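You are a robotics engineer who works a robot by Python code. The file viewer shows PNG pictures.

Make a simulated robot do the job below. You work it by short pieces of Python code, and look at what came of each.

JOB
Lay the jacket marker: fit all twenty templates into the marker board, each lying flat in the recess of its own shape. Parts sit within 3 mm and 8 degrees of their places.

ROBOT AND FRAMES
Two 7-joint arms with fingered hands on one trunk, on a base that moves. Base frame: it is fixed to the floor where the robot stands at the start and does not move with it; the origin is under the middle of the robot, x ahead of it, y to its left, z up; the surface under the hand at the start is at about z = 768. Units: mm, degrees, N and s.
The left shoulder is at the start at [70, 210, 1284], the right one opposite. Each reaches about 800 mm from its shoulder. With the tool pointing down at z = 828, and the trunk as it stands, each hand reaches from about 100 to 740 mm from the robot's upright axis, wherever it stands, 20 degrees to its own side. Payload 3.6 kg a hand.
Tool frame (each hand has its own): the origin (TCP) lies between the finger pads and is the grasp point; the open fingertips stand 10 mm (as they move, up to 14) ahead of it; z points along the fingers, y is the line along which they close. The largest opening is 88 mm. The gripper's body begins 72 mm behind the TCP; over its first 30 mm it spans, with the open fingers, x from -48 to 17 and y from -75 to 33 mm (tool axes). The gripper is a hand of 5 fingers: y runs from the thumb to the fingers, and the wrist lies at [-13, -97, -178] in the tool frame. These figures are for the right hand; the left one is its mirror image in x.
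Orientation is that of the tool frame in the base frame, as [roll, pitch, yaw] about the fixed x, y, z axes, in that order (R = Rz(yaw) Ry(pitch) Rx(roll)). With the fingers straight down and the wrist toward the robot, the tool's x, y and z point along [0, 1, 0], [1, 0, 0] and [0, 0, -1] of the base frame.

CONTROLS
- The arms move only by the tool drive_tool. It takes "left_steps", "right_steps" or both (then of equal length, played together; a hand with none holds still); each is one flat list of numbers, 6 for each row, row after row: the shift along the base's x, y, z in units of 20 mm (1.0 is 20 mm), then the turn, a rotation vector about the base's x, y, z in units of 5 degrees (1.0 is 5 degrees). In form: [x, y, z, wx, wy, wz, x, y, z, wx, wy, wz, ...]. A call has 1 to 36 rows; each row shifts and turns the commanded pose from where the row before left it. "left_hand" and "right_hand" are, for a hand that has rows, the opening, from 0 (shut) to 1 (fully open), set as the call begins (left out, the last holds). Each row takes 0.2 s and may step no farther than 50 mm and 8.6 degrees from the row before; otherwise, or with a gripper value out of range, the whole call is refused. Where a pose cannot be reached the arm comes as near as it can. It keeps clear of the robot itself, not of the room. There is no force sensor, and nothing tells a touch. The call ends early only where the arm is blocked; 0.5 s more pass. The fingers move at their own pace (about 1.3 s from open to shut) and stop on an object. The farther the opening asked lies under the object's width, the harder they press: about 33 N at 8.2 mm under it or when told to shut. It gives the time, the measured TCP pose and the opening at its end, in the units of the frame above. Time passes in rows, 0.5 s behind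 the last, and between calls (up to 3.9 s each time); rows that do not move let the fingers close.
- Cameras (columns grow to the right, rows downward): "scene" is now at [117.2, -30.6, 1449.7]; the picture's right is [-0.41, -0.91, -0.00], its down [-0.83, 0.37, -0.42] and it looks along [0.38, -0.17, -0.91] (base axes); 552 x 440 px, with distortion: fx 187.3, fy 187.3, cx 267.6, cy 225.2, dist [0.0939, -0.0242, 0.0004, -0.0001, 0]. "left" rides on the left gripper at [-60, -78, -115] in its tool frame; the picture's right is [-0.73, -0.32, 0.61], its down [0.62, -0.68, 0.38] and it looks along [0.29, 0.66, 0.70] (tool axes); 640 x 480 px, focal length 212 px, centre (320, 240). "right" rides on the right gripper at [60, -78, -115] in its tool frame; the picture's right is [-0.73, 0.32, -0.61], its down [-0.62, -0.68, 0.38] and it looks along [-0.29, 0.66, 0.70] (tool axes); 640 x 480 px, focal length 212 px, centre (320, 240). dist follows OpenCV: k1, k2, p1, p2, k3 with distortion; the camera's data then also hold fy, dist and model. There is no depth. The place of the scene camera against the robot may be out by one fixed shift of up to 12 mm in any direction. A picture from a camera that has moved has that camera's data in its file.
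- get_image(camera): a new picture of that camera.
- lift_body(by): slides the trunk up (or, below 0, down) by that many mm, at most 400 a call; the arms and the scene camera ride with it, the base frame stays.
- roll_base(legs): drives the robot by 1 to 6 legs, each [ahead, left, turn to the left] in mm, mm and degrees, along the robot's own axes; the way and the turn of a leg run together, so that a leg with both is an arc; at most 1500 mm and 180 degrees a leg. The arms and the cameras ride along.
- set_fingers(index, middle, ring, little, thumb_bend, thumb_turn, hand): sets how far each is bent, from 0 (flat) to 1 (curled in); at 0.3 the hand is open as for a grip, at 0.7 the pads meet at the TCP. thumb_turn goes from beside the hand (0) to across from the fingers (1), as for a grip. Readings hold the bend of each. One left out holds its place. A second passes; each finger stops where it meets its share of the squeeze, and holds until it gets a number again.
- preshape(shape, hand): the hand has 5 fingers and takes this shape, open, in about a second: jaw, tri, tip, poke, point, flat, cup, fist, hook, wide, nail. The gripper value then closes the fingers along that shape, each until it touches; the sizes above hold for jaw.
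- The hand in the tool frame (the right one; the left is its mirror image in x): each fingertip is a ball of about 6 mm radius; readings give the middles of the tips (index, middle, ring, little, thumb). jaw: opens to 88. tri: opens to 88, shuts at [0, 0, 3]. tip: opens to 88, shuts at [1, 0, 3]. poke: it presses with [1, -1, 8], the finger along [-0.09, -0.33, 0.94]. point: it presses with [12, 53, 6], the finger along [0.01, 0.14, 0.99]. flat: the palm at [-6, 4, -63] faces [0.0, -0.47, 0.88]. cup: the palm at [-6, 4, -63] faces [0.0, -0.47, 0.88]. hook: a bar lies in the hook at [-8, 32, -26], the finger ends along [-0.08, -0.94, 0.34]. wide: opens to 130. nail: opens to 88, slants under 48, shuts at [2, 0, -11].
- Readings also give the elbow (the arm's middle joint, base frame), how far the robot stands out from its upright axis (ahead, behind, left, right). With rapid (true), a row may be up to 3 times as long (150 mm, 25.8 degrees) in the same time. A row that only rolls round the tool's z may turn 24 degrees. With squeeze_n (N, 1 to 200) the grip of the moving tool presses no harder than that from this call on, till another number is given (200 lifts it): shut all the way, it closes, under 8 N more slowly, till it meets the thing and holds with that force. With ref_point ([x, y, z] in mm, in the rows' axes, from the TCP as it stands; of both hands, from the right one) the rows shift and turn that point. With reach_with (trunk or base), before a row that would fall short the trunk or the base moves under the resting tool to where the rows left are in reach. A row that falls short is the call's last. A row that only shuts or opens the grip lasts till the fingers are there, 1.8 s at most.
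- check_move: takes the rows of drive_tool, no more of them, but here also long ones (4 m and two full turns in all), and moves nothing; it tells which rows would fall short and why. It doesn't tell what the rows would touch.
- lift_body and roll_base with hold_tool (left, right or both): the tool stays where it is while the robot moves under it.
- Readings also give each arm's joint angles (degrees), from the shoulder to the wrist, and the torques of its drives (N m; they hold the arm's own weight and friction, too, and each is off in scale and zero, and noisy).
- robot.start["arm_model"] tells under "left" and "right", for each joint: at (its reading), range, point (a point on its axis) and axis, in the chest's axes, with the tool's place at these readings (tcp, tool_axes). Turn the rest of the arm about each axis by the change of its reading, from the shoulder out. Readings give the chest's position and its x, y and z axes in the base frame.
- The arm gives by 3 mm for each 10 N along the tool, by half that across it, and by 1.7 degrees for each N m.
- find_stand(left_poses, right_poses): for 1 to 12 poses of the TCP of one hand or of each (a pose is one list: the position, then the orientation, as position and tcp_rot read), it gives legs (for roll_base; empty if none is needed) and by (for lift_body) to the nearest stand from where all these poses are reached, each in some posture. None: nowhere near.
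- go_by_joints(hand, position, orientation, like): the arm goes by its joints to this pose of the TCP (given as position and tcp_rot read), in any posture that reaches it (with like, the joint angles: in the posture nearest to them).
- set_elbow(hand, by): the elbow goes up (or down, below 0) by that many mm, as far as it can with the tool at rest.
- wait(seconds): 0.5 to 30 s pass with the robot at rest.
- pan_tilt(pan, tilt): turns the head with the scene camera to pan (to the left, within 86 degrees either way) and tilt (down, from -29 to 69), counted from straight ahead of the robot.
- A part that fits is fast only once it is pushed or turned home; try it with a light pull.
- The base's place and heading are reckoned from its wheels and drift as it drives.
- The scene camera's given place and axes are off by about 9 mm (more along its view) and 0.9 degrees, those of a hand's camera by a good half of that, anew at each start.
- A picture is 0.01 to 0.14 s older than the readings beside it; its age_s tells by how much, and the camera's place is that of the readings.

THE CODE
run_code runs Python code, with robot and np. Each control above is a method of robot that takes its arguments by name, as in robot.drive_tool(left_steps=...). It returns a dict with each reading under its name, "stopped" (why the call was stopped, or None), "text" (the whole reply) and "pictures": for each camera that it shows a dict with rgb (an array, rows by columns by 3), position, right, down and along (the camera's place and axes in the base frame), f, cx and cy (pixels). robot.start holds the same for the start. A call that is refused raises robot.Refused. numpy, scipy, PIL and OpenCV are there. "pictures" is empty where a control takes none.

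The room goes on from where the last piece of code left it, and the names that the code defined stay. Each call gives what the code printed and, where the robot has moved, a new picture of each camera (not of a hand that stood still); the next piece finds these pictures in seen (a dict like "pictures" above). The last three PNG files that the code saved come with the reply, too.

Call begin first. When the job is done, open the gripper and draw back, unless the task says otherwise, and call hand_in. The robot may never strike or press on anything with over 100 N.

Request:
begin()

```text
The code runs in /workdir/runs/start0.
time: 0.0
left_position: [560.1, -53.1, 1089.9]
left_tcp_rot: [-180.0, -0.2, 90.0]
left_gripper_width: 87.7
left_shape: jaw
left_bend: [0.3, 0.3, 0.3, 0.3, 0.3, 0.97]
left_fingertips: [[-5.0, 48.4, 2.1], [9.4, 50.7, 3.3], [23.1, 49.6, -0.2], [35.9, 47.2, -16.2], [0.3, -50.1, 0.7]]
left_joint angles: [90.1, 11.2, -93.0, 90.0, 53.4, -80.9, 82.9]
left_joint torques: [14.54, 2.26, 6.65, -0.32, -0.52, 0.25, 0.08]
left_elbow: [377.1, 241.7, 1281.9]
right_position: [312.0, -365.8, 1004.9]
right_tcp_rot: [-180.0, -0.1, 90.0]
right_gripper_width: 87.6
right_shape: jaw
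right_bend: [0.3, 0.3, 0.3, 0.3, 0.3, 0.97]
right_fingertips: [[4.8, 49.1, 1.4], [-9.2, 49.9, 3.2], [-22.4, 49.0, -0.2], [-36.4, 48.0, -15.6], [0.4, -49.8, 1.1]]
right_joint angles: [-40.2, 37.7, 39.1, 143.7, 48.1, -75.1, 11.8]
right_joint torques: [0.37, 5.59, 3.51, 2.89, -0.01, 0.49, 0.03]
right_elbow: [-62.5, -413.5, 1092.6]
trunk travel left (down, up): [-820.0, 120.0]
robot x, y, heading: [0.7, 1.6, 0.0]
stands out: [625.0, 267.0, 297.0, 488.0]
chest position: [1.5, -1.8, 1283.9]
chest axes: [[1.0, 0.0, -0.0019], [0.0, 1.0, 0.0013], [0.0019, -0.0013, 1.0]]
head pan, tilt: [-24.1, 65.3]
at 0 s; pictures: scene, right, left
```

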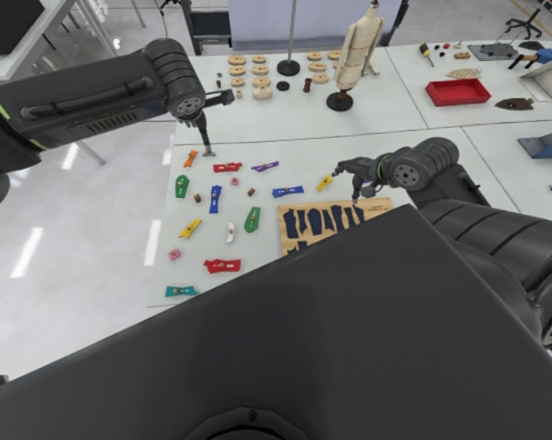

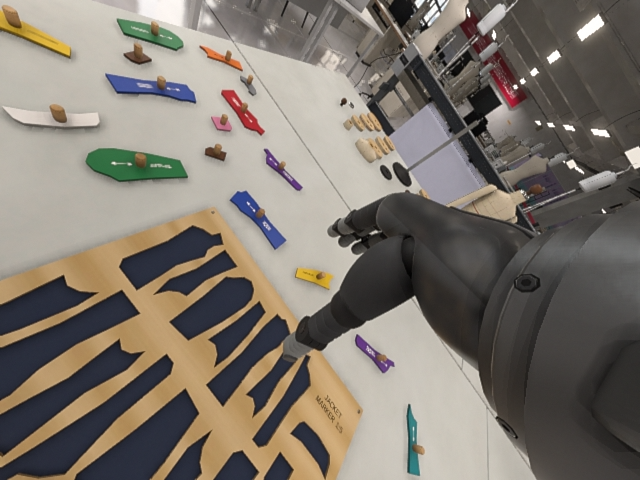

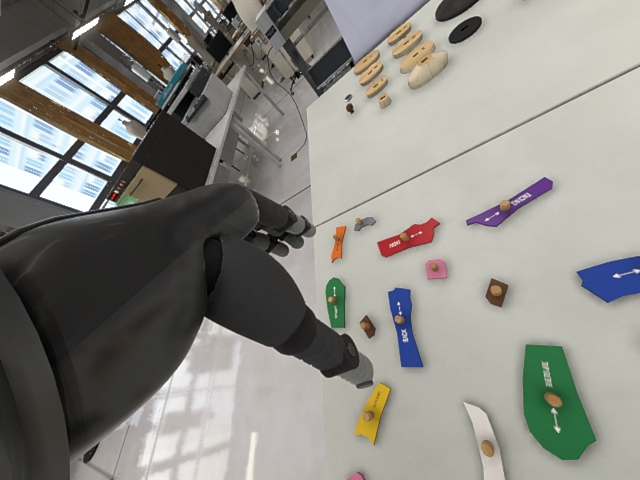

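```python
import json, os, time
print(os.getcwd())
s=robot.start
for k,v in s.items():
    if k not in('pictures','text'): print(k, v)
for c,p in s['pictures'].items():
    print(c,{k:(v if k!='rgb' else v.shape) for k,v in p.items()})
print([m for m in dir(robot) if not m.startswith('_')])
```

```text
/workdir/runs/start0
stopped None
time 0.0
left_position [560.1, -53.1, 1089.9]
left_tcp_rot [-180.0, -0.2, 90.0]
left_gripper_width 87.7
left_shape jaw
left_bend [0.3, 0.3, 0.3, 0.3, 0.3, 0.97]
left_fingertips [[-5.0, 48.4, 2.1], [9.4, 50.7, 3.3], [23.1, 49.6, -0.2], [35.9, 47.2, -16.2], [0.3, -50.1, 0.7]]
left_joint angles [90.1, 11.2, -93.0, 90.0, 53.4, -80.9, 82.9]
left_joint torques [14.54, 2.26, 6.65, -0.32, -0.52, 0.25, 0.08]
left_elbow [377.1, 241.7, 1281.9]
right_position [312.0, -365.8, 1004.9]
right_tcp_rot [-180.0, -0.1, 90.0]
right_gripper_width 87.6
right_shape jaw
right_bend [0.3, 0.3, 0.3, 0.3, 0.3, 0.97]
right_fingertips [[4.8, 49.1, 1.4], [-9.2, 49.9, 3.2], [-22.4, 49.0, -0.2], [-36.4, 48.0, -15.6], [0.4, -49.8, 1.1]]
right_joint angles [-40.2, 37.7, 39.1, 143.7, 48.1, -75.1, 11.8]
right_joint torques [0.37, 5.59, 3.51, 2.89, -0.01, 0.49, 0.03]
right_elbow [-62.5, -413.5, 1092.6]
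trunk travel left (down, up) [-820.0, 120.0]
robot x, y, heading [0.7, 1.6, 0.0]
stands out [625.0, 267.0, 297.0, 488.0]
chest position [1.5, -1.8, 1283.9]
chest axes [[1.0, 0.0, -0.0019], [0.0, 1.0, 0.0013], [0.0019, -0.0013, 1.0]]
head pan, tilt [-24.1, 65.3]
arm_model {'left': {'at': [90.13, 11.18, -93.02, 90.02, 53.35, -80.91, 82.87], 'range': [[-66.0, 170.0], [-23.0, 147.0], [-147.0, 147.0], [2.0, 144.0], [-164.0, 164.0], [-81.0, 81.0], [-172.0, 172.0]], 'point': [[67.6, 144.0, 0.1], [67.6, 211.9, 0.0], [157.9, 229.8, 0.3], [374.2, 242.9, -0.3], [420.8, 157.2, -4.9], [459.1, -36.8, -14.9], [492.3, -36.9, -58.8]], 'axis': [[0.0, -1.0, 0.0013], [-0.0041, 0.0013, 1.0], [-0.981, -0.1938, -0.0038], [-0.0061, 0.0503, -0.9987], [-0.1934, 0.9798, 0.0506], [-0.7908, -0.1252, -0.5991], [-0.6039, 0.001, 0.797]], 'slides': [False, False, False, False, False, False, False], 'tcp': [556.4, -49.7, -192.5], 'tool_axes': [[-0.0003, 1.0, -0.0014], [1.0, 0.0003, 0.0027], [0.0027, -0.0014, -1.0]]}, 'right': {'at': [-40.17, 37.74, 39.05, 143.66, 48.13, -75.09, 11.8], 'range': [[-66.0, 170.0], [-23.0, 147.0], [-147.0, 147.0], [2.0, 144.0], [-164.0, 164.0], [-81.0, 81.0], [-172.0, 172.0]], 'point': [[67.6, -140.7, 0.5], [67.6, -208.6, 0.5], [20.8, -265.0, -55.1], [-64.0, -411.2, -190.8], [31.7, -415.0, -171.9], [211.8, -375.7, -99.4], [245.0, -375.8, -143.3]], 'axis': [[0.0, -1.0, 0.0013], [-0.7654, 0.0008, 0.6436], [-0.5089, -0.6129, -0.6044], [-0.1763, -0.6131, 0.7701], [0.9092, 0.1983, 0.366], [0.1631, -0.9787, 0.125], [0.604, -0.0011, -0.797]], 'slides': [False, False, False, False, False, False, False], 'tcp': [309.1, -363.4, -277.0], 'tool_axes': [[-0.0001, 1.0, -0.0015], [1.0, 0.0001, 0.0027], [0.0027, -0.0015, -1.0]]}}
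scene {'position': array([ 117.2,  -30.6, 1449.7]), 'right': array([-4.077e-01, -9.131e-01, -4.000e-04]), 'down': array([-0.8305,  0.371 , -0.4154]), 'along': array([ 0.3795, -0.169 , -0.9096]), 'f': 187.3, 'cx': 267.6, 'cy': 225.2, 'fy': 187.3, 'dist': array([ 0.0939, -0.0242,  0.0004, -0.0001,  0.    ]), 'model': 'radial', 'age_s': 0.031, 'rgb': (440, 552, 3)}
right {'position': array([ 233.5, -306.6, 1119.2]), 'right': array([ 0.3238, -0.727 ,  0.6056]), 'down': array([-0.6817, -0.6231, -0.3835]), 'along': array([ 0.6561, -0.2887, -0.6973]), 'f': 211.8, 'cx': 320.0, 'cy': 240.0, 'age_s': 0.042, 'rgb': (480, 640, 3)}
left {'position': array([ 482.6, -111.2, 1202.6]), 'right': array([-0.3239, -0.7253, -0.6075]), 'down': array([-0.682 ,  0.624 , -0.3815]), 'along': array([ 0.6557,  0.2907, -0.6967]), 'f': 211.8, 'cx': 320.0, 'cy': 240.0, 'age_s': 0.04, 'rgb': (480, 640, 3)}
['Refused', 'start']
at 0 s; pictures: none, as the robot has not moved
```

```python
import cv2, pickle
from PIL import Image
from scipy.spatial.transform import Rotation as Rot
def proj(p,P):
    P=np.asarray(P,float); d=P-p['position']
    x=d@p['right']; y=d@p['down']; z=d@p['along']
    zz=np.where(z>1e-3,z,np.nan)
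    a=x/zz;b=y/zz
    if 'dist' in p:
        k1,k2,p1,p2,k3=p['dist']; r2=a*a+b*b
        s_=1+k1*r2+k2*r2**2+k3*r2**3
        s_=np.where(r2>3.2,np.nan,s_)
        a,b=a*s_+2*p1*a*b+p2*(r2+2*a*a), b*s_+p1*(r2+2*b*b)+2*p2*a*b
    return np.stack([p['cx']+p['f']*a,p['cy']+p.get('fy',p['f'])*b],-1)
def ray(p,uv):
    uv=np.asarray(uv,float)
    a=(uv[...,0]-p['cx'])/p['f'];b=(uv[...,1]-p['cy'])/p.get('fy',p['f'])
    if 'dist' in p:
        K=np.array([[p['f'],0,p['cx']],[0,p.get('fy',p['f']),p['cy']],[0,0,1]])
        q=cv2.undistortPoints(uv.reshape(-1,1,2),K,np.array(p['dist'])).reshape(uv.shape)
        a,b=q[...,0],q[...,1]
    return a[...,None]*p['right']+b[...,None]*p['down']+p['along']
def back(p,uv,z):
    d=ray(p,uv); t=(z-p['position'][2])/d[...,2]
    return p['position']+d*t[...,None]
def ortho(p,x0,x1,y0,y1,z=768,res=1.0,interp=cv2.INTER_CUBIC):
    # picture up = +x, picture right = -y
    xs=x1-(np.arange(int((x1-x0)/res)))*res; ys=y1-(np.arange(int((y1-y0)/res)))*res
    X,Y=np.meshgrid(xs,ys,indexing='ij')
    uv=proj(p,np.stack([X,Y,np.full_like(X,z)],-1))
    uv=np.nan_to_num(uv,nan=-100).astype(np.float32)
    return cv2.remap(p['rgb'],uv[...,0],uv[...,1],interp)
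def grid(im,x0,x1,y0,y1,res,step=100):
    im=im.copy()
    for x in range(int(np.ceil(x0/step)*step),int(x1),step):
        r=int((x1-x)/res); cv2.line(im,(0,r),(12,r),(255,0,0),1); cv2.putText(im,str(x),(14,r+4),0,0.4,(255,0,0),1)
        for y in range(int(np.ceil(y0/step)*step),int(y1),step):
            c=int((y1-y)/res); cv2.drawMarker(im,(c,r),(255,0,0),cv2.MARKER_CROSS,5,1)
    for y in range(int(np.ceil(y0/step)*step),int(y1),step):
        c=int((y1-y)/res); cv2.line(im,(c,0),(c,12),(255,0,0),1); cv2.putText(im,str(y),(c-12,24),0,0.4,(255,0,0),1)
    return im
def save(im,name): Image.fromarray(np.ascontiguousarray(im)).save(name)
def up(im,k): return cv2.resize(im,None,fx=k,fy=k,interpolation=cv2.INTER_CUBIC)
B=(50,850,-850,250)
for c in ['scene','right','left']:
    save(grid(ortho(s['pictures'][c],*B),*B,1.0),f'o_{c}.png')
```

```text
at 0 s; pictures: o_scene.png, o_right.png, o_left.png
```

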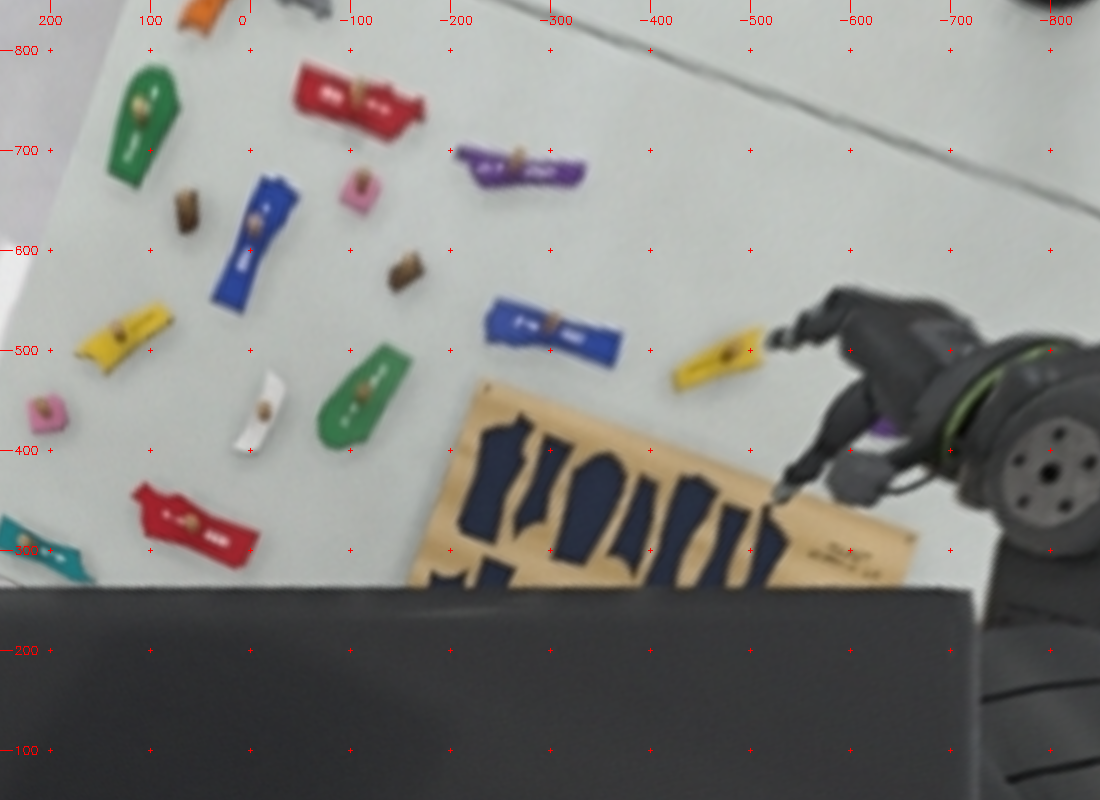

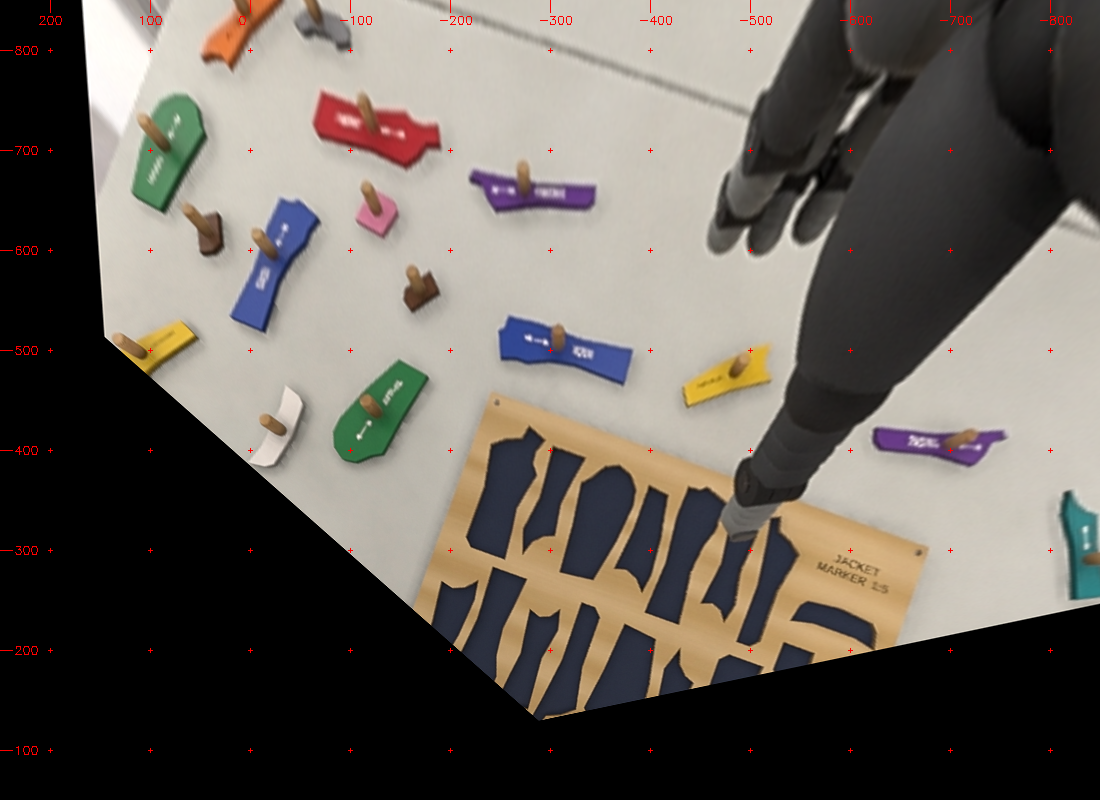

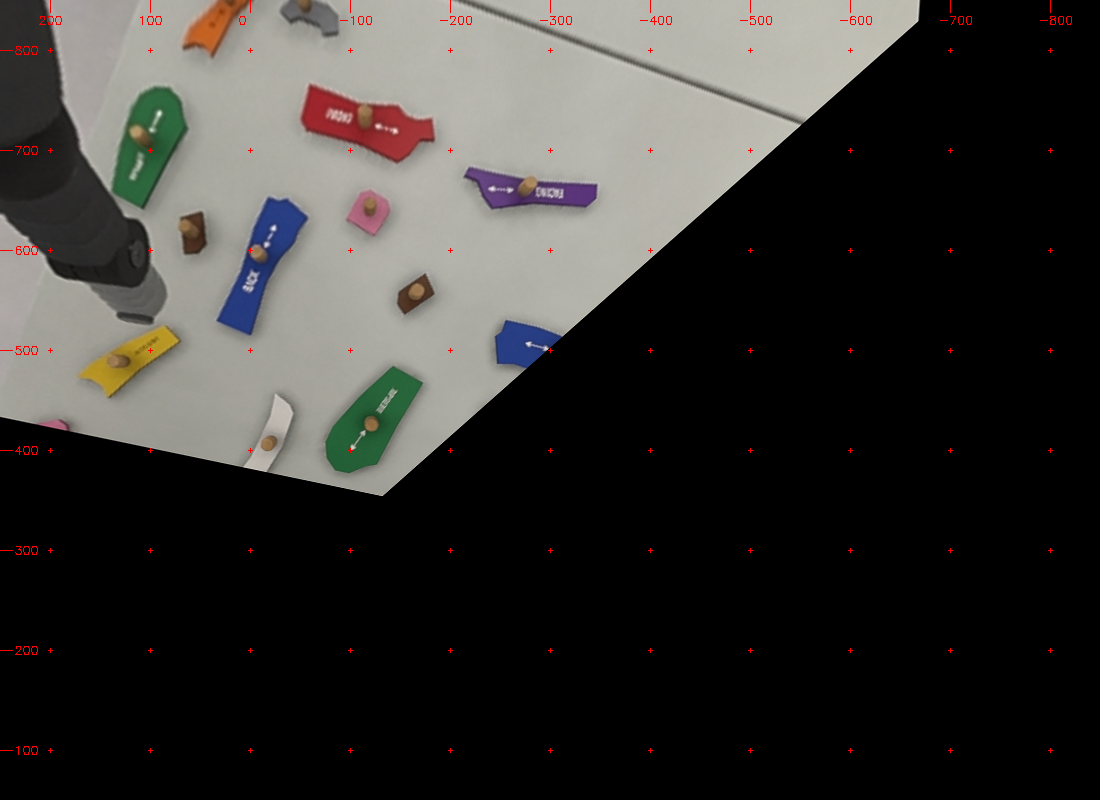

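```python
ims=[]
SC=[]
for pan,tilt in [(-60,55),(20,55),(-20,45)]:
    r=robot.pan_tilt(pan=pan,tilt=tilt)
    p=r['pictures']['scene'] if r['pictures'] else robot.get_image(camera='scene')['pictures']['scene']
    SC.append(p)
    save(up(p['rgb'],2),f'sc_{pan}.png')
print(r['text'])
```

```text
time: 4.8
left_position: [560.2, -53.2, 1090.2]
left_tcp_rot: [-180.0, -0.2, 90.0]
left_gripper_width: 87.7
left_shape: jaw
left_bend: [0.3, 0.3, 0.3, 0.3, 0.3, 0.97]
left_fingertips: [[-5.0, 48.4, 2.1], [9.4, 50.7, 3.3], [23.1, 49.6, -0.2], [35.9, 47.2, -16.2], [0.3, -50.1, 0.7]]
left_joint angles: [90.2, 11.1, -93.0, 89.9, 53.4, -81.0, 82.8]
left_joint torques: [14.48, 2.06, 6.7, -0.35, -0.53, 0.26, 0.1]
left_elbow: [377.1, 240.1, 1287.9]
right_position: [311.9, -365.6, 1005.3]
right_tcp_rot: [-180.0, -0.1, 90.0]
right_gripper_width: 87.6
right_shape: jaw
right_bend: [0.3, 0.3, 0.3, 0.3, 0.3, 0.97]
right_fingertips: [[4.8, 49.1, 1.4], [-9.2, 49.9, 3.2], [-22.4, 49.0, -0.2], [-36.4, 48.0, -15.6], [0.4, -49.8, 1.1]]
right_joint angles: [-40.1, 37.8, 39.1, 143.7, 48.2, -75.2, 11.9]
right_joint torques: [0.37, 5.59, 3.36, 2.72, -0.03, 0.45, 0.01]
right_elbow: [-62.5, -413.5, 1092.6]
trunk travel left (down, up): [-820.0, 120.0]
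robot x, y, heading: [0.7, 1.6, 0.0]
stands out: [625.0, 267.0, 296.0, 488.0]
chest position: [1.5, -1.7, 1283.9]
chest axes: [[1.0, 0.0, -0.0019], [0.0, 1.0, 0.0013], [0.0019, -0.0013, 1.0]]
head pan, tilt: [-20.0, 45.1]
at 5 s; pictures: scene, sc_-60.png, sc_20.png, sc_-20.png
```

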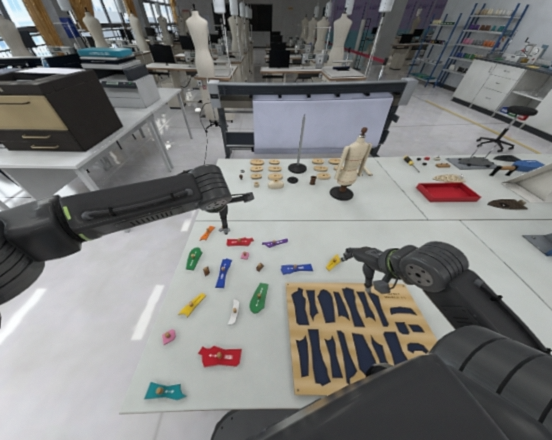

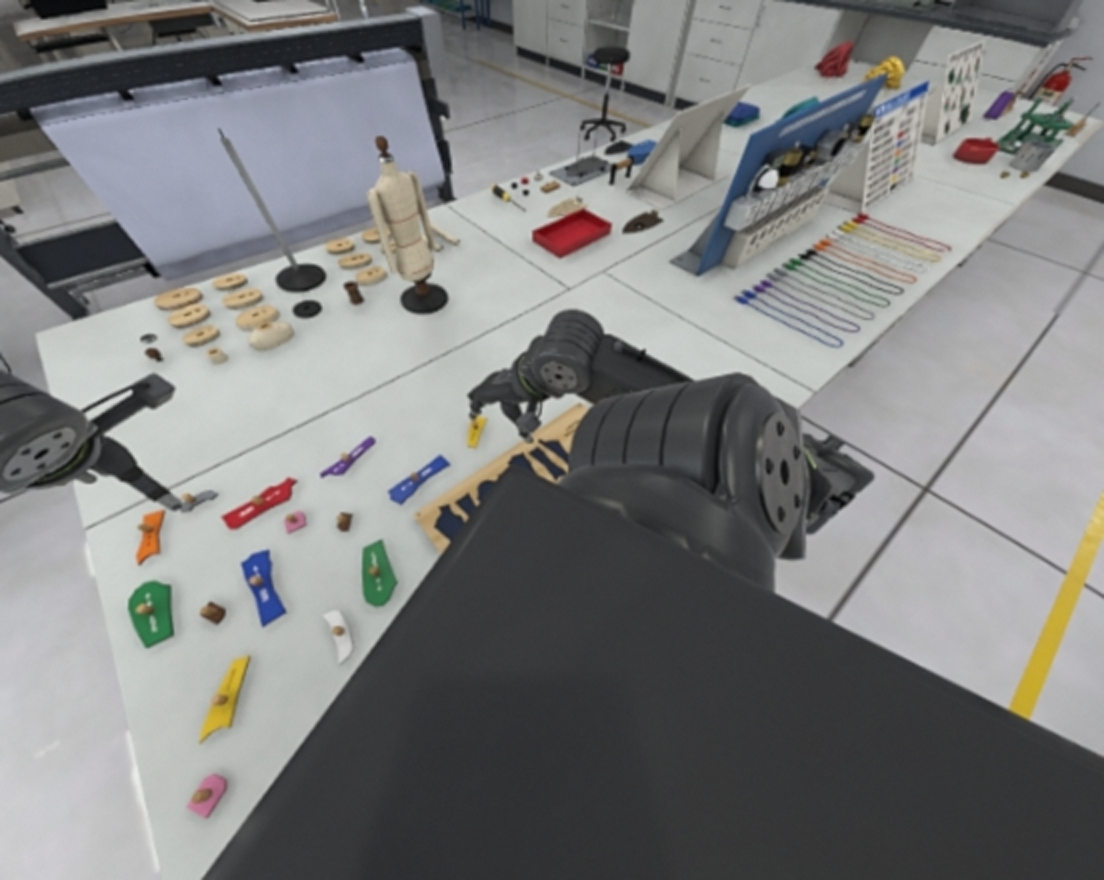

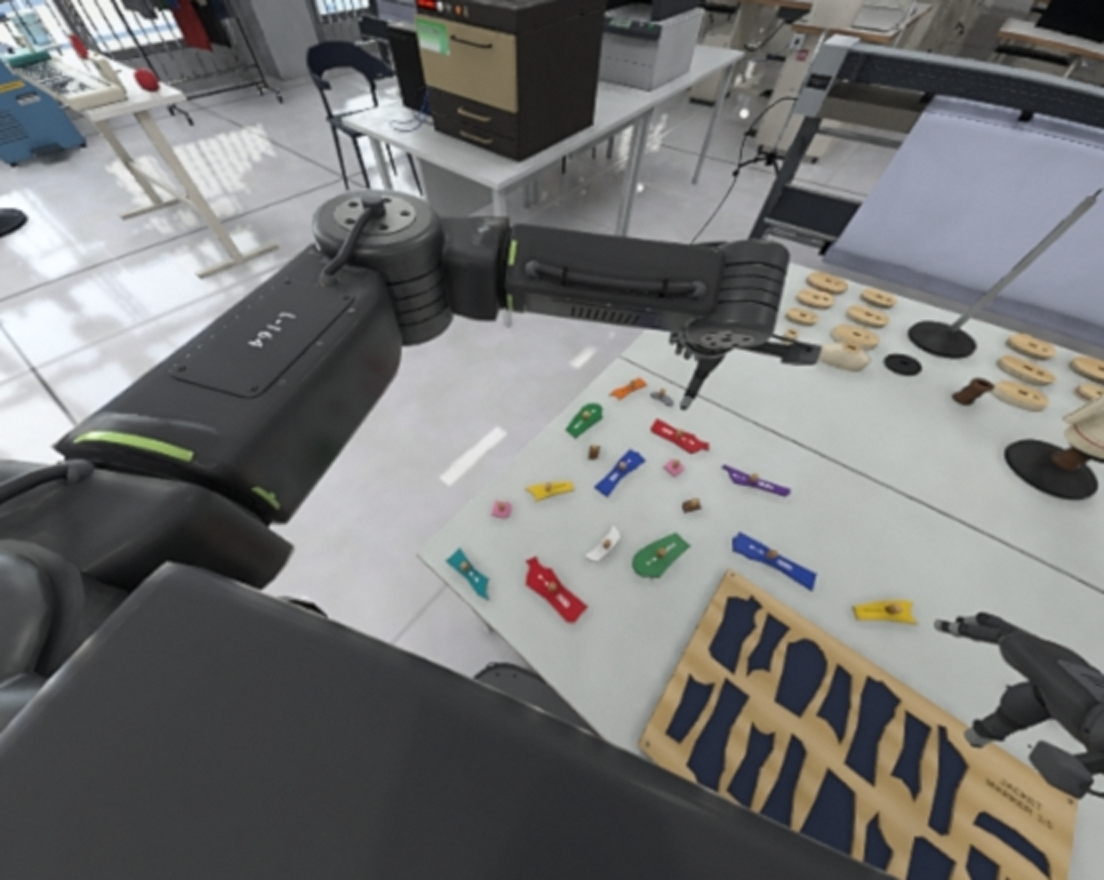

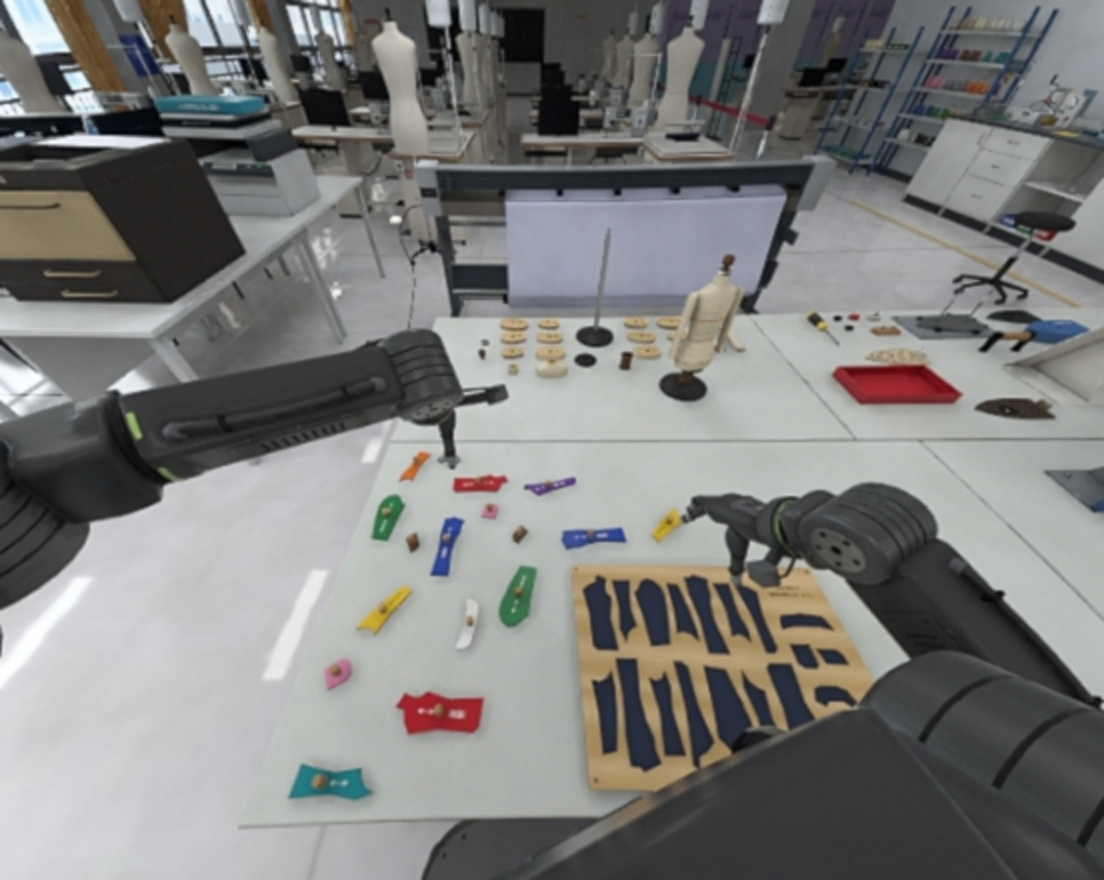

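```python
def orthoR(p,c,ang,w,h,z=768,res=1.0,interp=cv2.INTER_CUBIC):
    # centre c (base xy); picture up = direction ang (deg); w,h in mm
    a=np.radians(ang); U=np.array([np.cos(a),np.sin(a)]); Rr=np.array([np.sin(a),-np.cos(a)])
    W=int(round(w/res));H=int(round(h/res))
    cc,rr=np.meshgrid((np.arange(W)-(W-1)/2)*res,((H-1)/2-np.arange(H))*res)
    X=c[0]+rr*U[0]+cc*Rr[0];Y=c[1]+rr*U[1]+cc*Rr[1]
    uv=proj(p,np.stack([X,Y,np.full_like(X,z)],-1))
    uv=np.nan_to_num(uv,nan=-100).astype(np.float32)
    return cv2.remap(p['rgb'],uv[...,0],uv[...,1],interp)
B=(-200,950,-1000,400)
save(grid(ortho(SC[2],*B,res=1.25),*B,1.25),'a.png')
save(grid(ortho(SC[1],*B,res=1.25),*B,1.25),'b.png')
save(grid(ortho(s['pictures']['right'],*B,res=1.25),*B,1.25),'c.png')
```

```text
at 5 s; pictures: a.png, b.png, c.png
```

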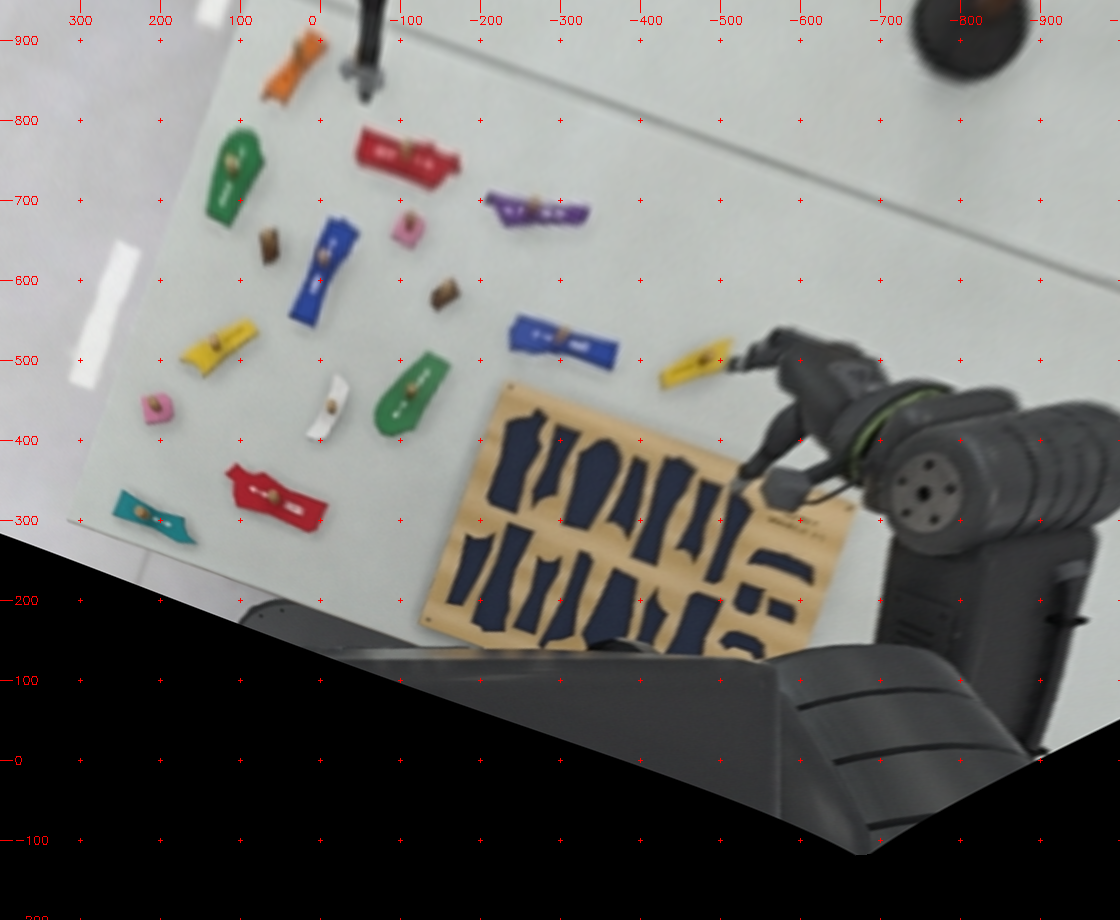

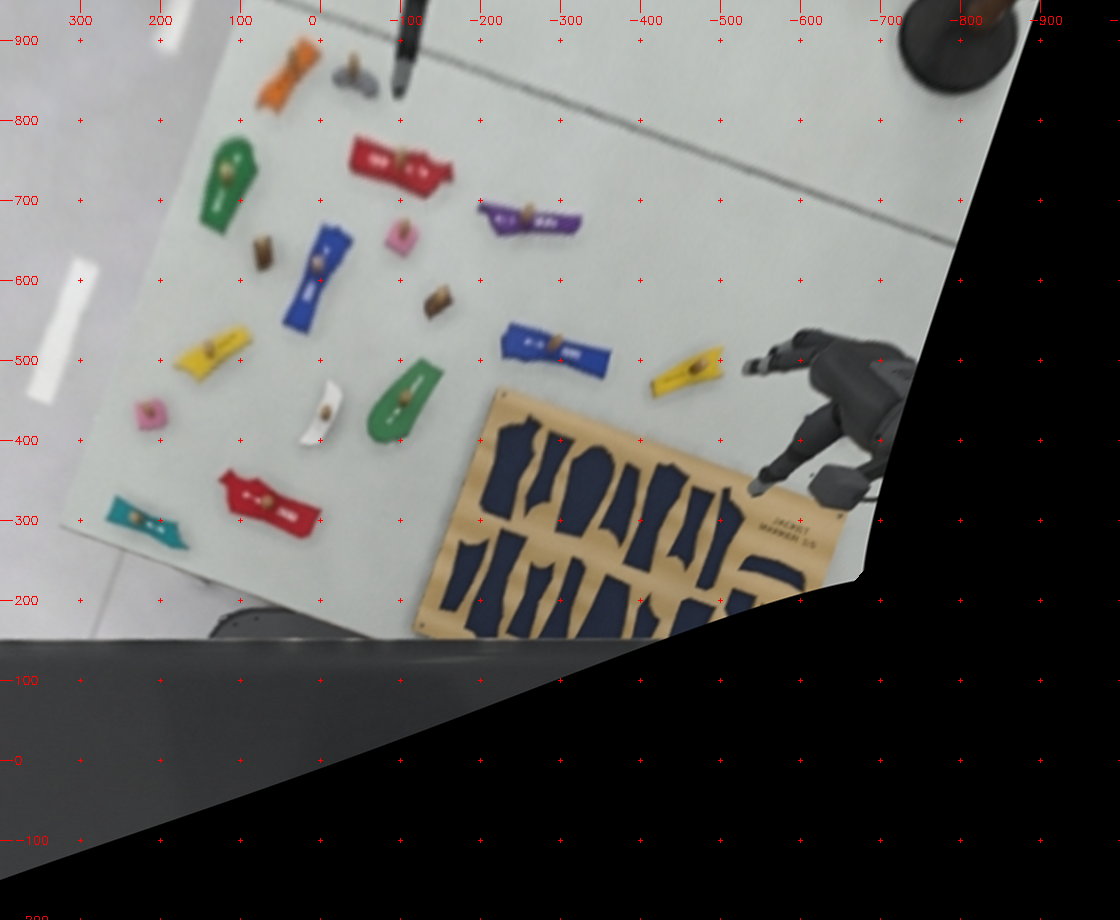

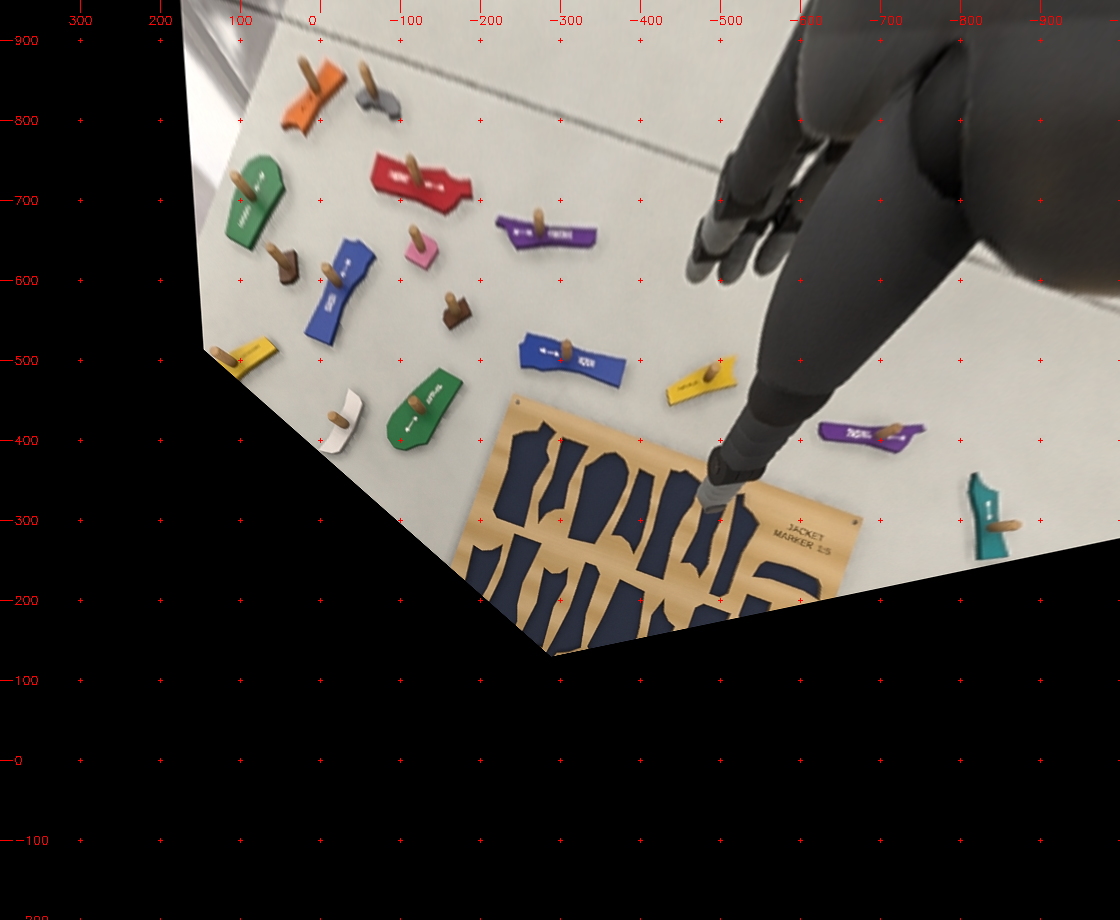

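```python
AM=s['arm_model']
def fk(hand,q):
    m=AM[hand]; R=np.eye(3); t=np.zeros(3); pts=[];axs=[]
    for i in range(7):
        p=R@np.array(m['point'][i])+t; a=R@np.array(m['axis'][i]); a/=np.linalg.norm(a)
        pts.append(p);axs.append(a)
        Ri=Rot.from_rotvec(a*np.radians(q[i]-m['at'][i])).as_matrix()
        R=Ri@R; t=Ri@(t-p)+p
    return R@np.array(m['tcp'])+t, R@np.array(m['tool_axes']).T, np.array(pts), np.array(axs)
def Rdown(yaw): return Rot.from_euler('xyz',[180,0,yaw],degrees=True).as_matrix()
for h in('left','right'):
    p,R,pts,axs=fk(h,np.zeros(7)); print(h,p.round(1)); print(pts.round(1)); print(axs.round(3)); print(R.round(3))
    p,R,pts,axs=fk(h,AM[h]['at']); print('wrist in tool',(R.T@(pts[5]-p)).round(1),(R.T@(pts[6]-p)).round(1), (R.T@axs[6]).round(3))
```

```text
left [  39.4  198.2 -798.4]
[[ 6.760e+01  1.440e+02  1.000e-01]
 [ 6.760e+01  2.119e+02  0.000e+00]
 [ 6.770e+01  2.118e+02 -9.200e+01]
 [ 9.720e+01  2.116e+02 -3.067e+02]
 [ 6.830e+01  2.115e+02 -4.000e+02]
 [ 6.860e+01  2.112e+02 -5.980e+02]
 [ 6.880e+01  2.110e+02 -6.530e+02]]
[[ 0.    -1.     0.001]
 [ 1.     0.     0.002]
 [-0.002  0.001  1.   ]
 [ 0.    -1.     0.001]
 [-0.002  0.001  1.   ]
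 [ 0.    -1.     0.001]
 [-0.002  0.001  1.   ]]
[[-0.     0.8   -0.6  ]
 [ 1.    -0.001 -0.001]
 [-0.001 -0.6   -0.8  ]]
wrist in tool [  12.7  -96.8 -177.9] [  12.6  -63.7 -133.9] [ 0.    -0.602 -0.799]
right [  39.4 -197.2 -797.9]
[[ 6.760e+01 -1.407e+02  5.000e-01]
 [ 6.770e+01 -2.086e+02  5.000e-01]
 [ 6.780e+01 -2.087e+02 -9.150e+01]
 [ 9.740e+01 -2.091e+02 -3.062e+02]
 [ 6.840e+01 -2.093e+02 -3.994e+02]
 [ 6.880e+01 -2.095e+02 -5.975e+02]
 [ 6.880e+01 -2.096e+02 -6.526e+02]]
[[ 0.    -1.     0.001]
 [-1.    -0.    -0.002]
 [ 0.002 -0.001 -1.   ]
 [-0.    -1.     0.001]
 [ 0.002 -0.001 -1.   ]
 [ 0.    -1.     0.001]
 [ 0.002 -0.001 -1.   ]]
[[-0.     0.8   -0.6  ]
 [ 1.    -0.001 -0.001]
 [-0.001 -0.6   -0.8  ]]
wrist in tool [ -12.6  -96.8 -177.8] [ -12.6  -63.7 -133.9] [0.    0.602 0.799]
at 5 s; pictures: none, as the robot has not moved
```

```python
def Rx(a): c,s_=np.cos(a),np.sin(a); return np.array([[1,0,0],[0,c,-s_],[0,s_,c]])
def Ry(a): c,s_=np.cos(a),np.sin(a); return np.array([[c,0,s_],[0,1,0],[-s_,0,c]])
def Rz(a): c,s_=np.cos(a),np.sin(a); return np.array([[c,-s_,0],[s_,c,0],[0,0,1]])
Z0={h:fk(h,np.zeros(7)) for h in('left','right')}
def ik_all(hand,P,R,n=72):
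    # P,R in chest frame; returns list of (q, elbow)
    p0,R0,pts,axs=Z0[hand]; sg=1 if hand=='left' else -1
    S=pts[1]; wt=R0.T@(pts[5]-p0); W=P+R@wt
    u=pts[3]-S; u[1]=0; f=pts[5]-pts[3]; f[1]=0
    L1,L2=np.linalg.norm(u),np.linalg.norm(f); d=np.linalg.norm(W-S)
    if d>L1+L2-0.5: return []
    qs=np.radians(np.arange(0,150,0.25)); dd=np.array([np.linalg.norm(u+Ry(-q)@f) for q in qs]) if not hasattr(ik_all,'dd') else ik_all.dd
    ik_all.dd=dd; i0=dd.argmax()
    if d<dd[-1]: return []
    q4=np.interp(-d,-dd[i0:],qs[i0:])
    w0=u+Ry(-q4)@f; a=w0/np.linalg.norm(w0); b=(W-S)/d
    v=np.cross(a,b); Rb=Rot.from_rotvec(v/max(np.linalg.norm(v),1e-9)*np.arccos(np.clip(a@b,-1,1)))
    Rs=Rot.from_rotvec(np.linspace(0,2*np.pi,n,endpoint=False)[:,None]*b)*Rb
    e=Rs.as_euler('YXZ'); out=[]
    Rw=(Rs*Rot.from_matrix(Ry(-q4))).inv()*Rot.from_matrix(R@R0.T); ew=Rw.as_euler('ZYZ')
    rg=np.array(AM[hand]['range']); El=Rs.apply(u)+S
    wrap=lambda x:(x+180)%360-180
    for i in range(n):
        for sh in (e[i],np.array([e[i,0]+np.pi,np.pi-e[i,1],e[i,2]+np.pi])):
            for wr in (ew[i],np.array([ew[i,0]+np.pi,-ew[i,1],ew[i,2]+np.pi])):
                q=wrap(np.degrees([-sh[0],sg*sh[1],sg*sh[2],q4,sg*wr[0],-wr[1],sg*wr[2]]))
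                if np.all(q>=rg[:,0])&np.all(q<=rg[:,1]): out.append((q,El[i]))
    return out
for h in('left','right'):
    p,R,_,_=fk(h,AM[h]['at']); o=ik_all(h,p,R,360)
    q=min(o,key=lambda t:np.abs(t[0]-AM[h]['at']).max())[0]; print(q.round(1),AM[h]['at'],(fk(h,q)[0]-p).round(1))
import warnings; warnings.filterwarnings('ignore')
def yawstr(hand,x,y,z,ch):
    st=''
    for yaw in range(-180,180,15):
        o=ik_all(hand,np.array([x,y,z-ch]),Rdown(90+yaw),36)
        o=[t for t in o if abs(t[0][5])<78 and (t[1][1]*(1 if hand=='left' else -1)>190 or (t[1][0]>220))]
        st+=('#' if o else '.') if yaw else ('0' if o else '_')
    return st
for ch in (1404,1284):
    print('chest',ch)
    for x in (600,500,400,300,200):
        print(x,'  '.join(yawstr('right',x,y,795,ch) for y in (150,0,-150,-300,-450)))
```

```text
[ 90.3  11.3 -93.1  90.   53.6 -80.8  82.8] [90.13, 11.18, -93.02, 90.02, 53.35, -80.91, 82.87] [0.4 0.7 1. ]
[-39.9  37.4  39.2 143.6  48.2 -75.4  11.4] [-40.17, 37.74, 39.05, 143.66, 48.13, -75.09, 11.8] [-0.2 -0.4  0.3]
chest 1404
600 ............_...........  ............_...........  ............_...........  ............_...........  ............_...........
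500 ............_...........  ...........#0####.......  ........####0####.......  .......#####0###........  ........####_...........
400 ............_#####......  ........####0########...  ...#########0#########..  ..##########0#######....  ....########0##.........
300 ............_########...  ######....##0###########  ############0###########  ############0###########  ############0#####.....#
200 ............_.#########.  ######....##0###########  ######..####0###########  ############0###########  ############0###########
chest 1284
600 ............_...........  ..........##0####.......  ........####0####.......  .......#####0###........  ........####0...........
500 ...........#0#####......  .......#####0########...  .....#######0#########..  ...#########0#######....  ....########0###........
400 ...........#0#########..  ##.....#####0###########  ############0###########  ############0###########  ############0#######....
300 ............_###########  #######....#0###########  #######..###0###########  ######..####0###########  ############0###########
200 ##.........._.##########  ######.....#0###########  ######...###0###########  ####...#####0###########  ############0###########
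at 5 s; pictures: none, as the robot has not moved
```

```python
r=robot.roll_base(legs=[[-60,0,0],[0,0,-20],[0,-60,0]])
print(r['text'])
r=robot.pan_tilt(pan=0,tilt=50)
ST=r
```

```text
time: 8.2
left_position: [433.4, -288.3, 1090.0]
left_tcp_rot: [-179.9, -0.1, 70.9]
left_gripper_width: 87.7
left_shape: jaw
left_bend: [0.3, 0.3, 0.3, 0.3, 0.3, 0.97]
left_fingertips: [[-5.0, 48.4, 2.1], [9.4, 50.7, 3.3], [23.1, 49.6, -0.2], [35.9, 47.2, -16.2], [0.3, -50.1, 0.7]]
left_joint angles: [90.1, 11.2, -93.0, 90.0, 53.4, -81.0, 82.8]
left_joint torques: [14.49, 1.73, 6.71, -0.64, -0.48, 0.22, 0.05]
left_elbow: [358.0, 47.6, 1280.1]
right_position: [97.2, -503.3, 1005.0]
right_tcp_rot: [-179.9, 0.0, 70.9]
right_gripper_width: 87.7
right_shape: jaw
right_bend: [0.3, 0.3, 0.3, 0.3, 0.3, 0.97]
right_fingertips: [[4.8, 49.1, 1.4], [-9.2, 49.9, 3.2], [-22.4, 49.0, -0.2], [-36.4, 48.0, -15.6], [0.4, -49.8, 1.1]]
right_joint angles: [-40.1, 37.8, 39.0, 143.6, 48.2, -75.2, 11.9]
right_joint torques: [-0.03, 5.63, 3.46, 2.5, 0.01, 0.53, 0.03]
right_elbow: [-274.4, -425.7, 1093.5]
trunk travel left (down, up): [-820.0, 120.0]
robot x, y, heading: [-79.5, -55.2, -19.0]
stands out: [625.0, 267.0, 298.0, 487.0]
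chest position: [-77.1, -56.9, 1283.5]
chest axes: [[0.9449, -0.3274, -0.0019], [0.3274, 0.9449, 0.0], [0.0018, -0.0007, 1.0]]
head pan, tilt: [-20.0, 45.1]
at 9 s; pictures: scene, right, left
```

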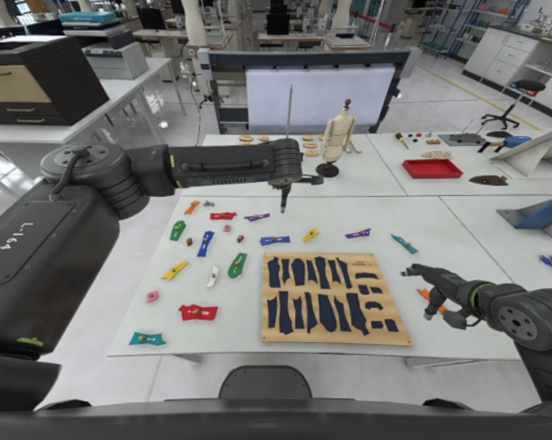

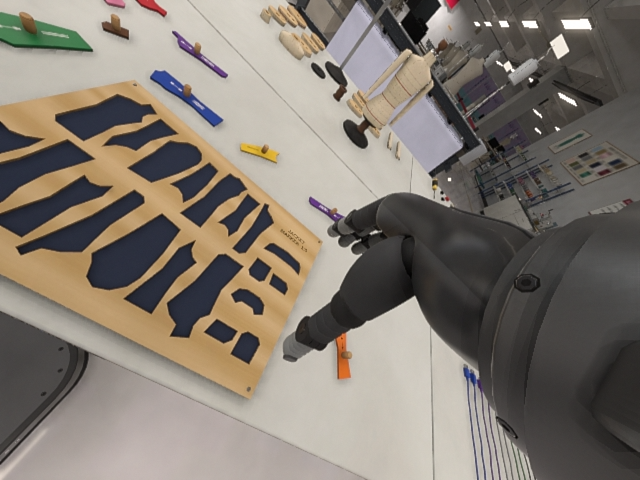

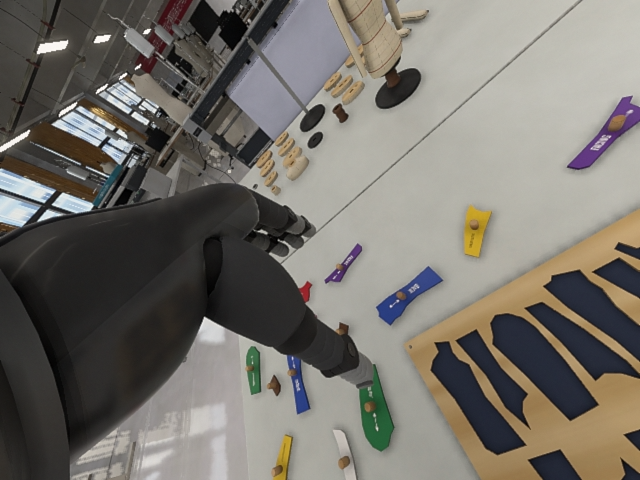

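```python
ST={}
def upd(r):
    for k,v in r.items():
        if k not in('pictures','text'): ST[k]=v
    if r.get('stopped'): print('STOPPED:',r['stopped'])
    return r
def pose(h,st=None):
    st=st or ST
    return np.array(st[h+'_position'],float),Rot.from_euler('xyz',st[h+'_tcp_rot'],degrees=True).as_matrix()
def mkrows(p0,R0,p1,R1,v=30,w=6,nmin=1):
    rv=np.degrees(Rot.from_matrix(R1@R0.T).as_rotvec()); d=np.asarray(p1,float)-p0
    n=int(max(nmin,np.ceil(np.linalg.norm(d)/v),np.ceil(np.linalg.norm(rv)/w)))
    return [list(np.r_[d/n/20,rv/n/5])]*n
def drive(h,rows,grip=None,**kw):
    r=None
    for i in range(0,len(rows),36):
        a={h+'_steps':[float(x) for row in rows[i:i+36] for x in row]}
        if grip is not None and i==0: a[h+'_hand']=float(grip)
        r=upd(robot.drive_tool(**a,**kw))
        if r.get('stopped'): break
    return r
def move(h,p1,R1=None,v=30,w=6,grip=None,nmin=1,**kw):
    p0,R0=pose(h); R1=R0 if R1 is None else R1
    r=drive(h,mkrows(p0,R0,p1,R1,v,w,nmin),grip,**kw)
    p,R=pose(h); e=np.linalg.norm(p-p1); ea=np.degrees(Rot.from_matrix(R@R1.T).magnitude())
    if e>3 or ea>1.5: print('move off by',(p-p1).round(1),round(ea,1))
    return r
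def snap(c):
    r=robot.get_image(camera=c); upd(r); p=dict(r['pictures'][c]); p['cam']=c; p['st']=dict(ST); return p
TA=-20.0
RT=Rz(np.radians(TA))
def T2B(x,y,z): return RT@np.array([x,y,z],float)
def B2T(p): return np.asarray(p)@RT
def RD(yaw): return Rdown(90+TA+yaw)   # yaw relative to table, 0 = fingers away from robot
r=robot.get_image(camera='left'); print(r.keys()); print(r['text']); upd(robot.wait(seconds=0.5))
print(B2T(pose('left')[0]),B2T(pose('right')[0]),B2T(np.r_[ST['robot x, y, heading'][:2],0]))
p=snap('scene')
im=orthoR(p,T2B(450,-200,0),TA,1400,900,res=1.25); save(im,'a.png')
```

```text
dict_keys(['stopped', 'text', 'taken', 'pictures'])
taken
[ 505.29508193 -123.74142468 1089.4       ] [ 263.09303727 -441.86457625 1005.3       ] [-55.82605144 -79.06163406   0.        ]
at 10 s; pictures: scene, a.png
```

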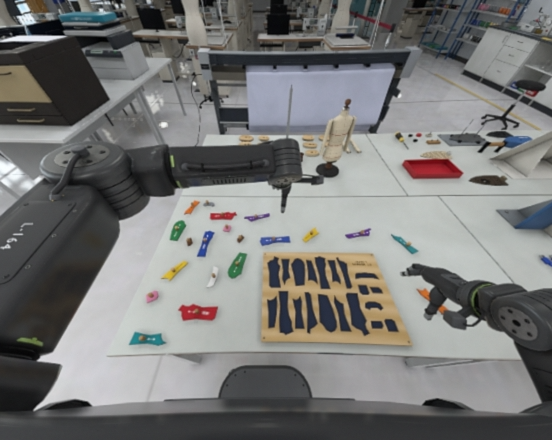

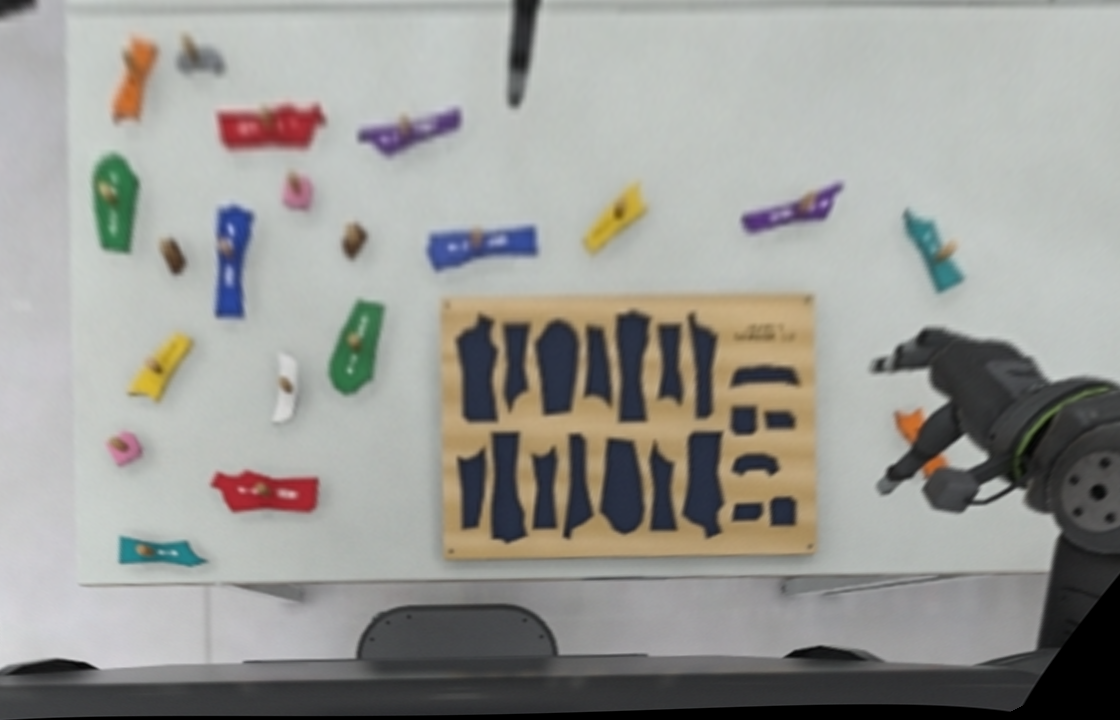

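```python
def snap(c):
    r=robot.get_image(camera=c); p=dict(r['pictures'][c]); p['cam']=c; p['st']=dict(ST); return p
r=move('left',T2B(420,-120,900),RD(0))
print(r['text']); print(r['pictures'].keys())
p=snap('left'); save(up(p['rgb'],2),'a.png')
P,R=pose('left'); print(R.T@(p['position']-P), R.T@p['right'],R.T@p['down'],R.T@p['along'])
```

```text
move off by [-2.7  1.5  1. ] 0.3
time: 12.7
left_position: [350.9, -254.9, 901.0]
left_tcp_rot: [180.0, 0.3, 69.9]
left_gripper_width: 87.7
left_shape: jaw
left_bend: [0.3, 0.3, 0.3, 0.3, 0.3, 0.97]
left_fingertips: [[-5.0, 48.4, 2.1], [9.4, 50.7, 3.3], [23.1, 49.6, -0.2], [35.9, 47.2, -16.2], [0.3, -50.1, 0.7]]
left_joint angles: [79.2, 8.2, -117.2, 97.6, 34.7, -71.8, 110.3]
left_joint torques: [13.4, 1.99, 6.11, 0.63, -0.58, -0.07, 0.13]
left_elbow: [347.9, 37.9, 1215.9]
right_position: [96.1, -505.2, 1005.3]
right_tcp_rot: [-179.9, -0.1, 70.9]
right_gripper_width: 87.7
right_shape: jaw
right_bend: [0.3, 0.3, 0.3, 0.3, 0.3, 0.97]
right_fingertips: [[4.8, 49.1, 1.4], [-9.2, 49.9, 3.2], [-22.4, 49.0, -0.2], [-36.4, 48.0, -15.6], [0.4, -49.8, 1.1]]
right_joint angles: [-40.1, 37.6, 38.6, 143.3, 47.8, -74.8, 11.6]
right_joint torques: [0.44, 5.83, 3.49, 2.74, -0.01, 0.45, 0.02]
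right_elbow: [-274.0, -425.2, 1097.4]
left joints allow a turn about the tool's z of: [160.0, -70.0]
trunk travel left (down, up): [-820.0, 120.0]
robot x, y, heading: [-79.5, -55.2, -19.0]
stands out: [534.0, 267.0, 289.0, 487.0]
chest position: [-78.3, -58.1, 1286.9]
chest axes: [[0.9448, -0.3275, -0.0017], [0.3275, 0.9448, 0.0013], [0.0012, -0.0018, 1.0]]
head pan, tilt: [0.1, 50.0]
dict_keys([])
[ -61.73504256  -80.06544218 -113.67831582] [-0.72469925 -0.32196694  0.60920285] [ 0.62478393 -0.67993097  0.38393392] [0.29052531 0.65883494 0.69388833]
at 13 s; pictures: scene, left, a.png
```

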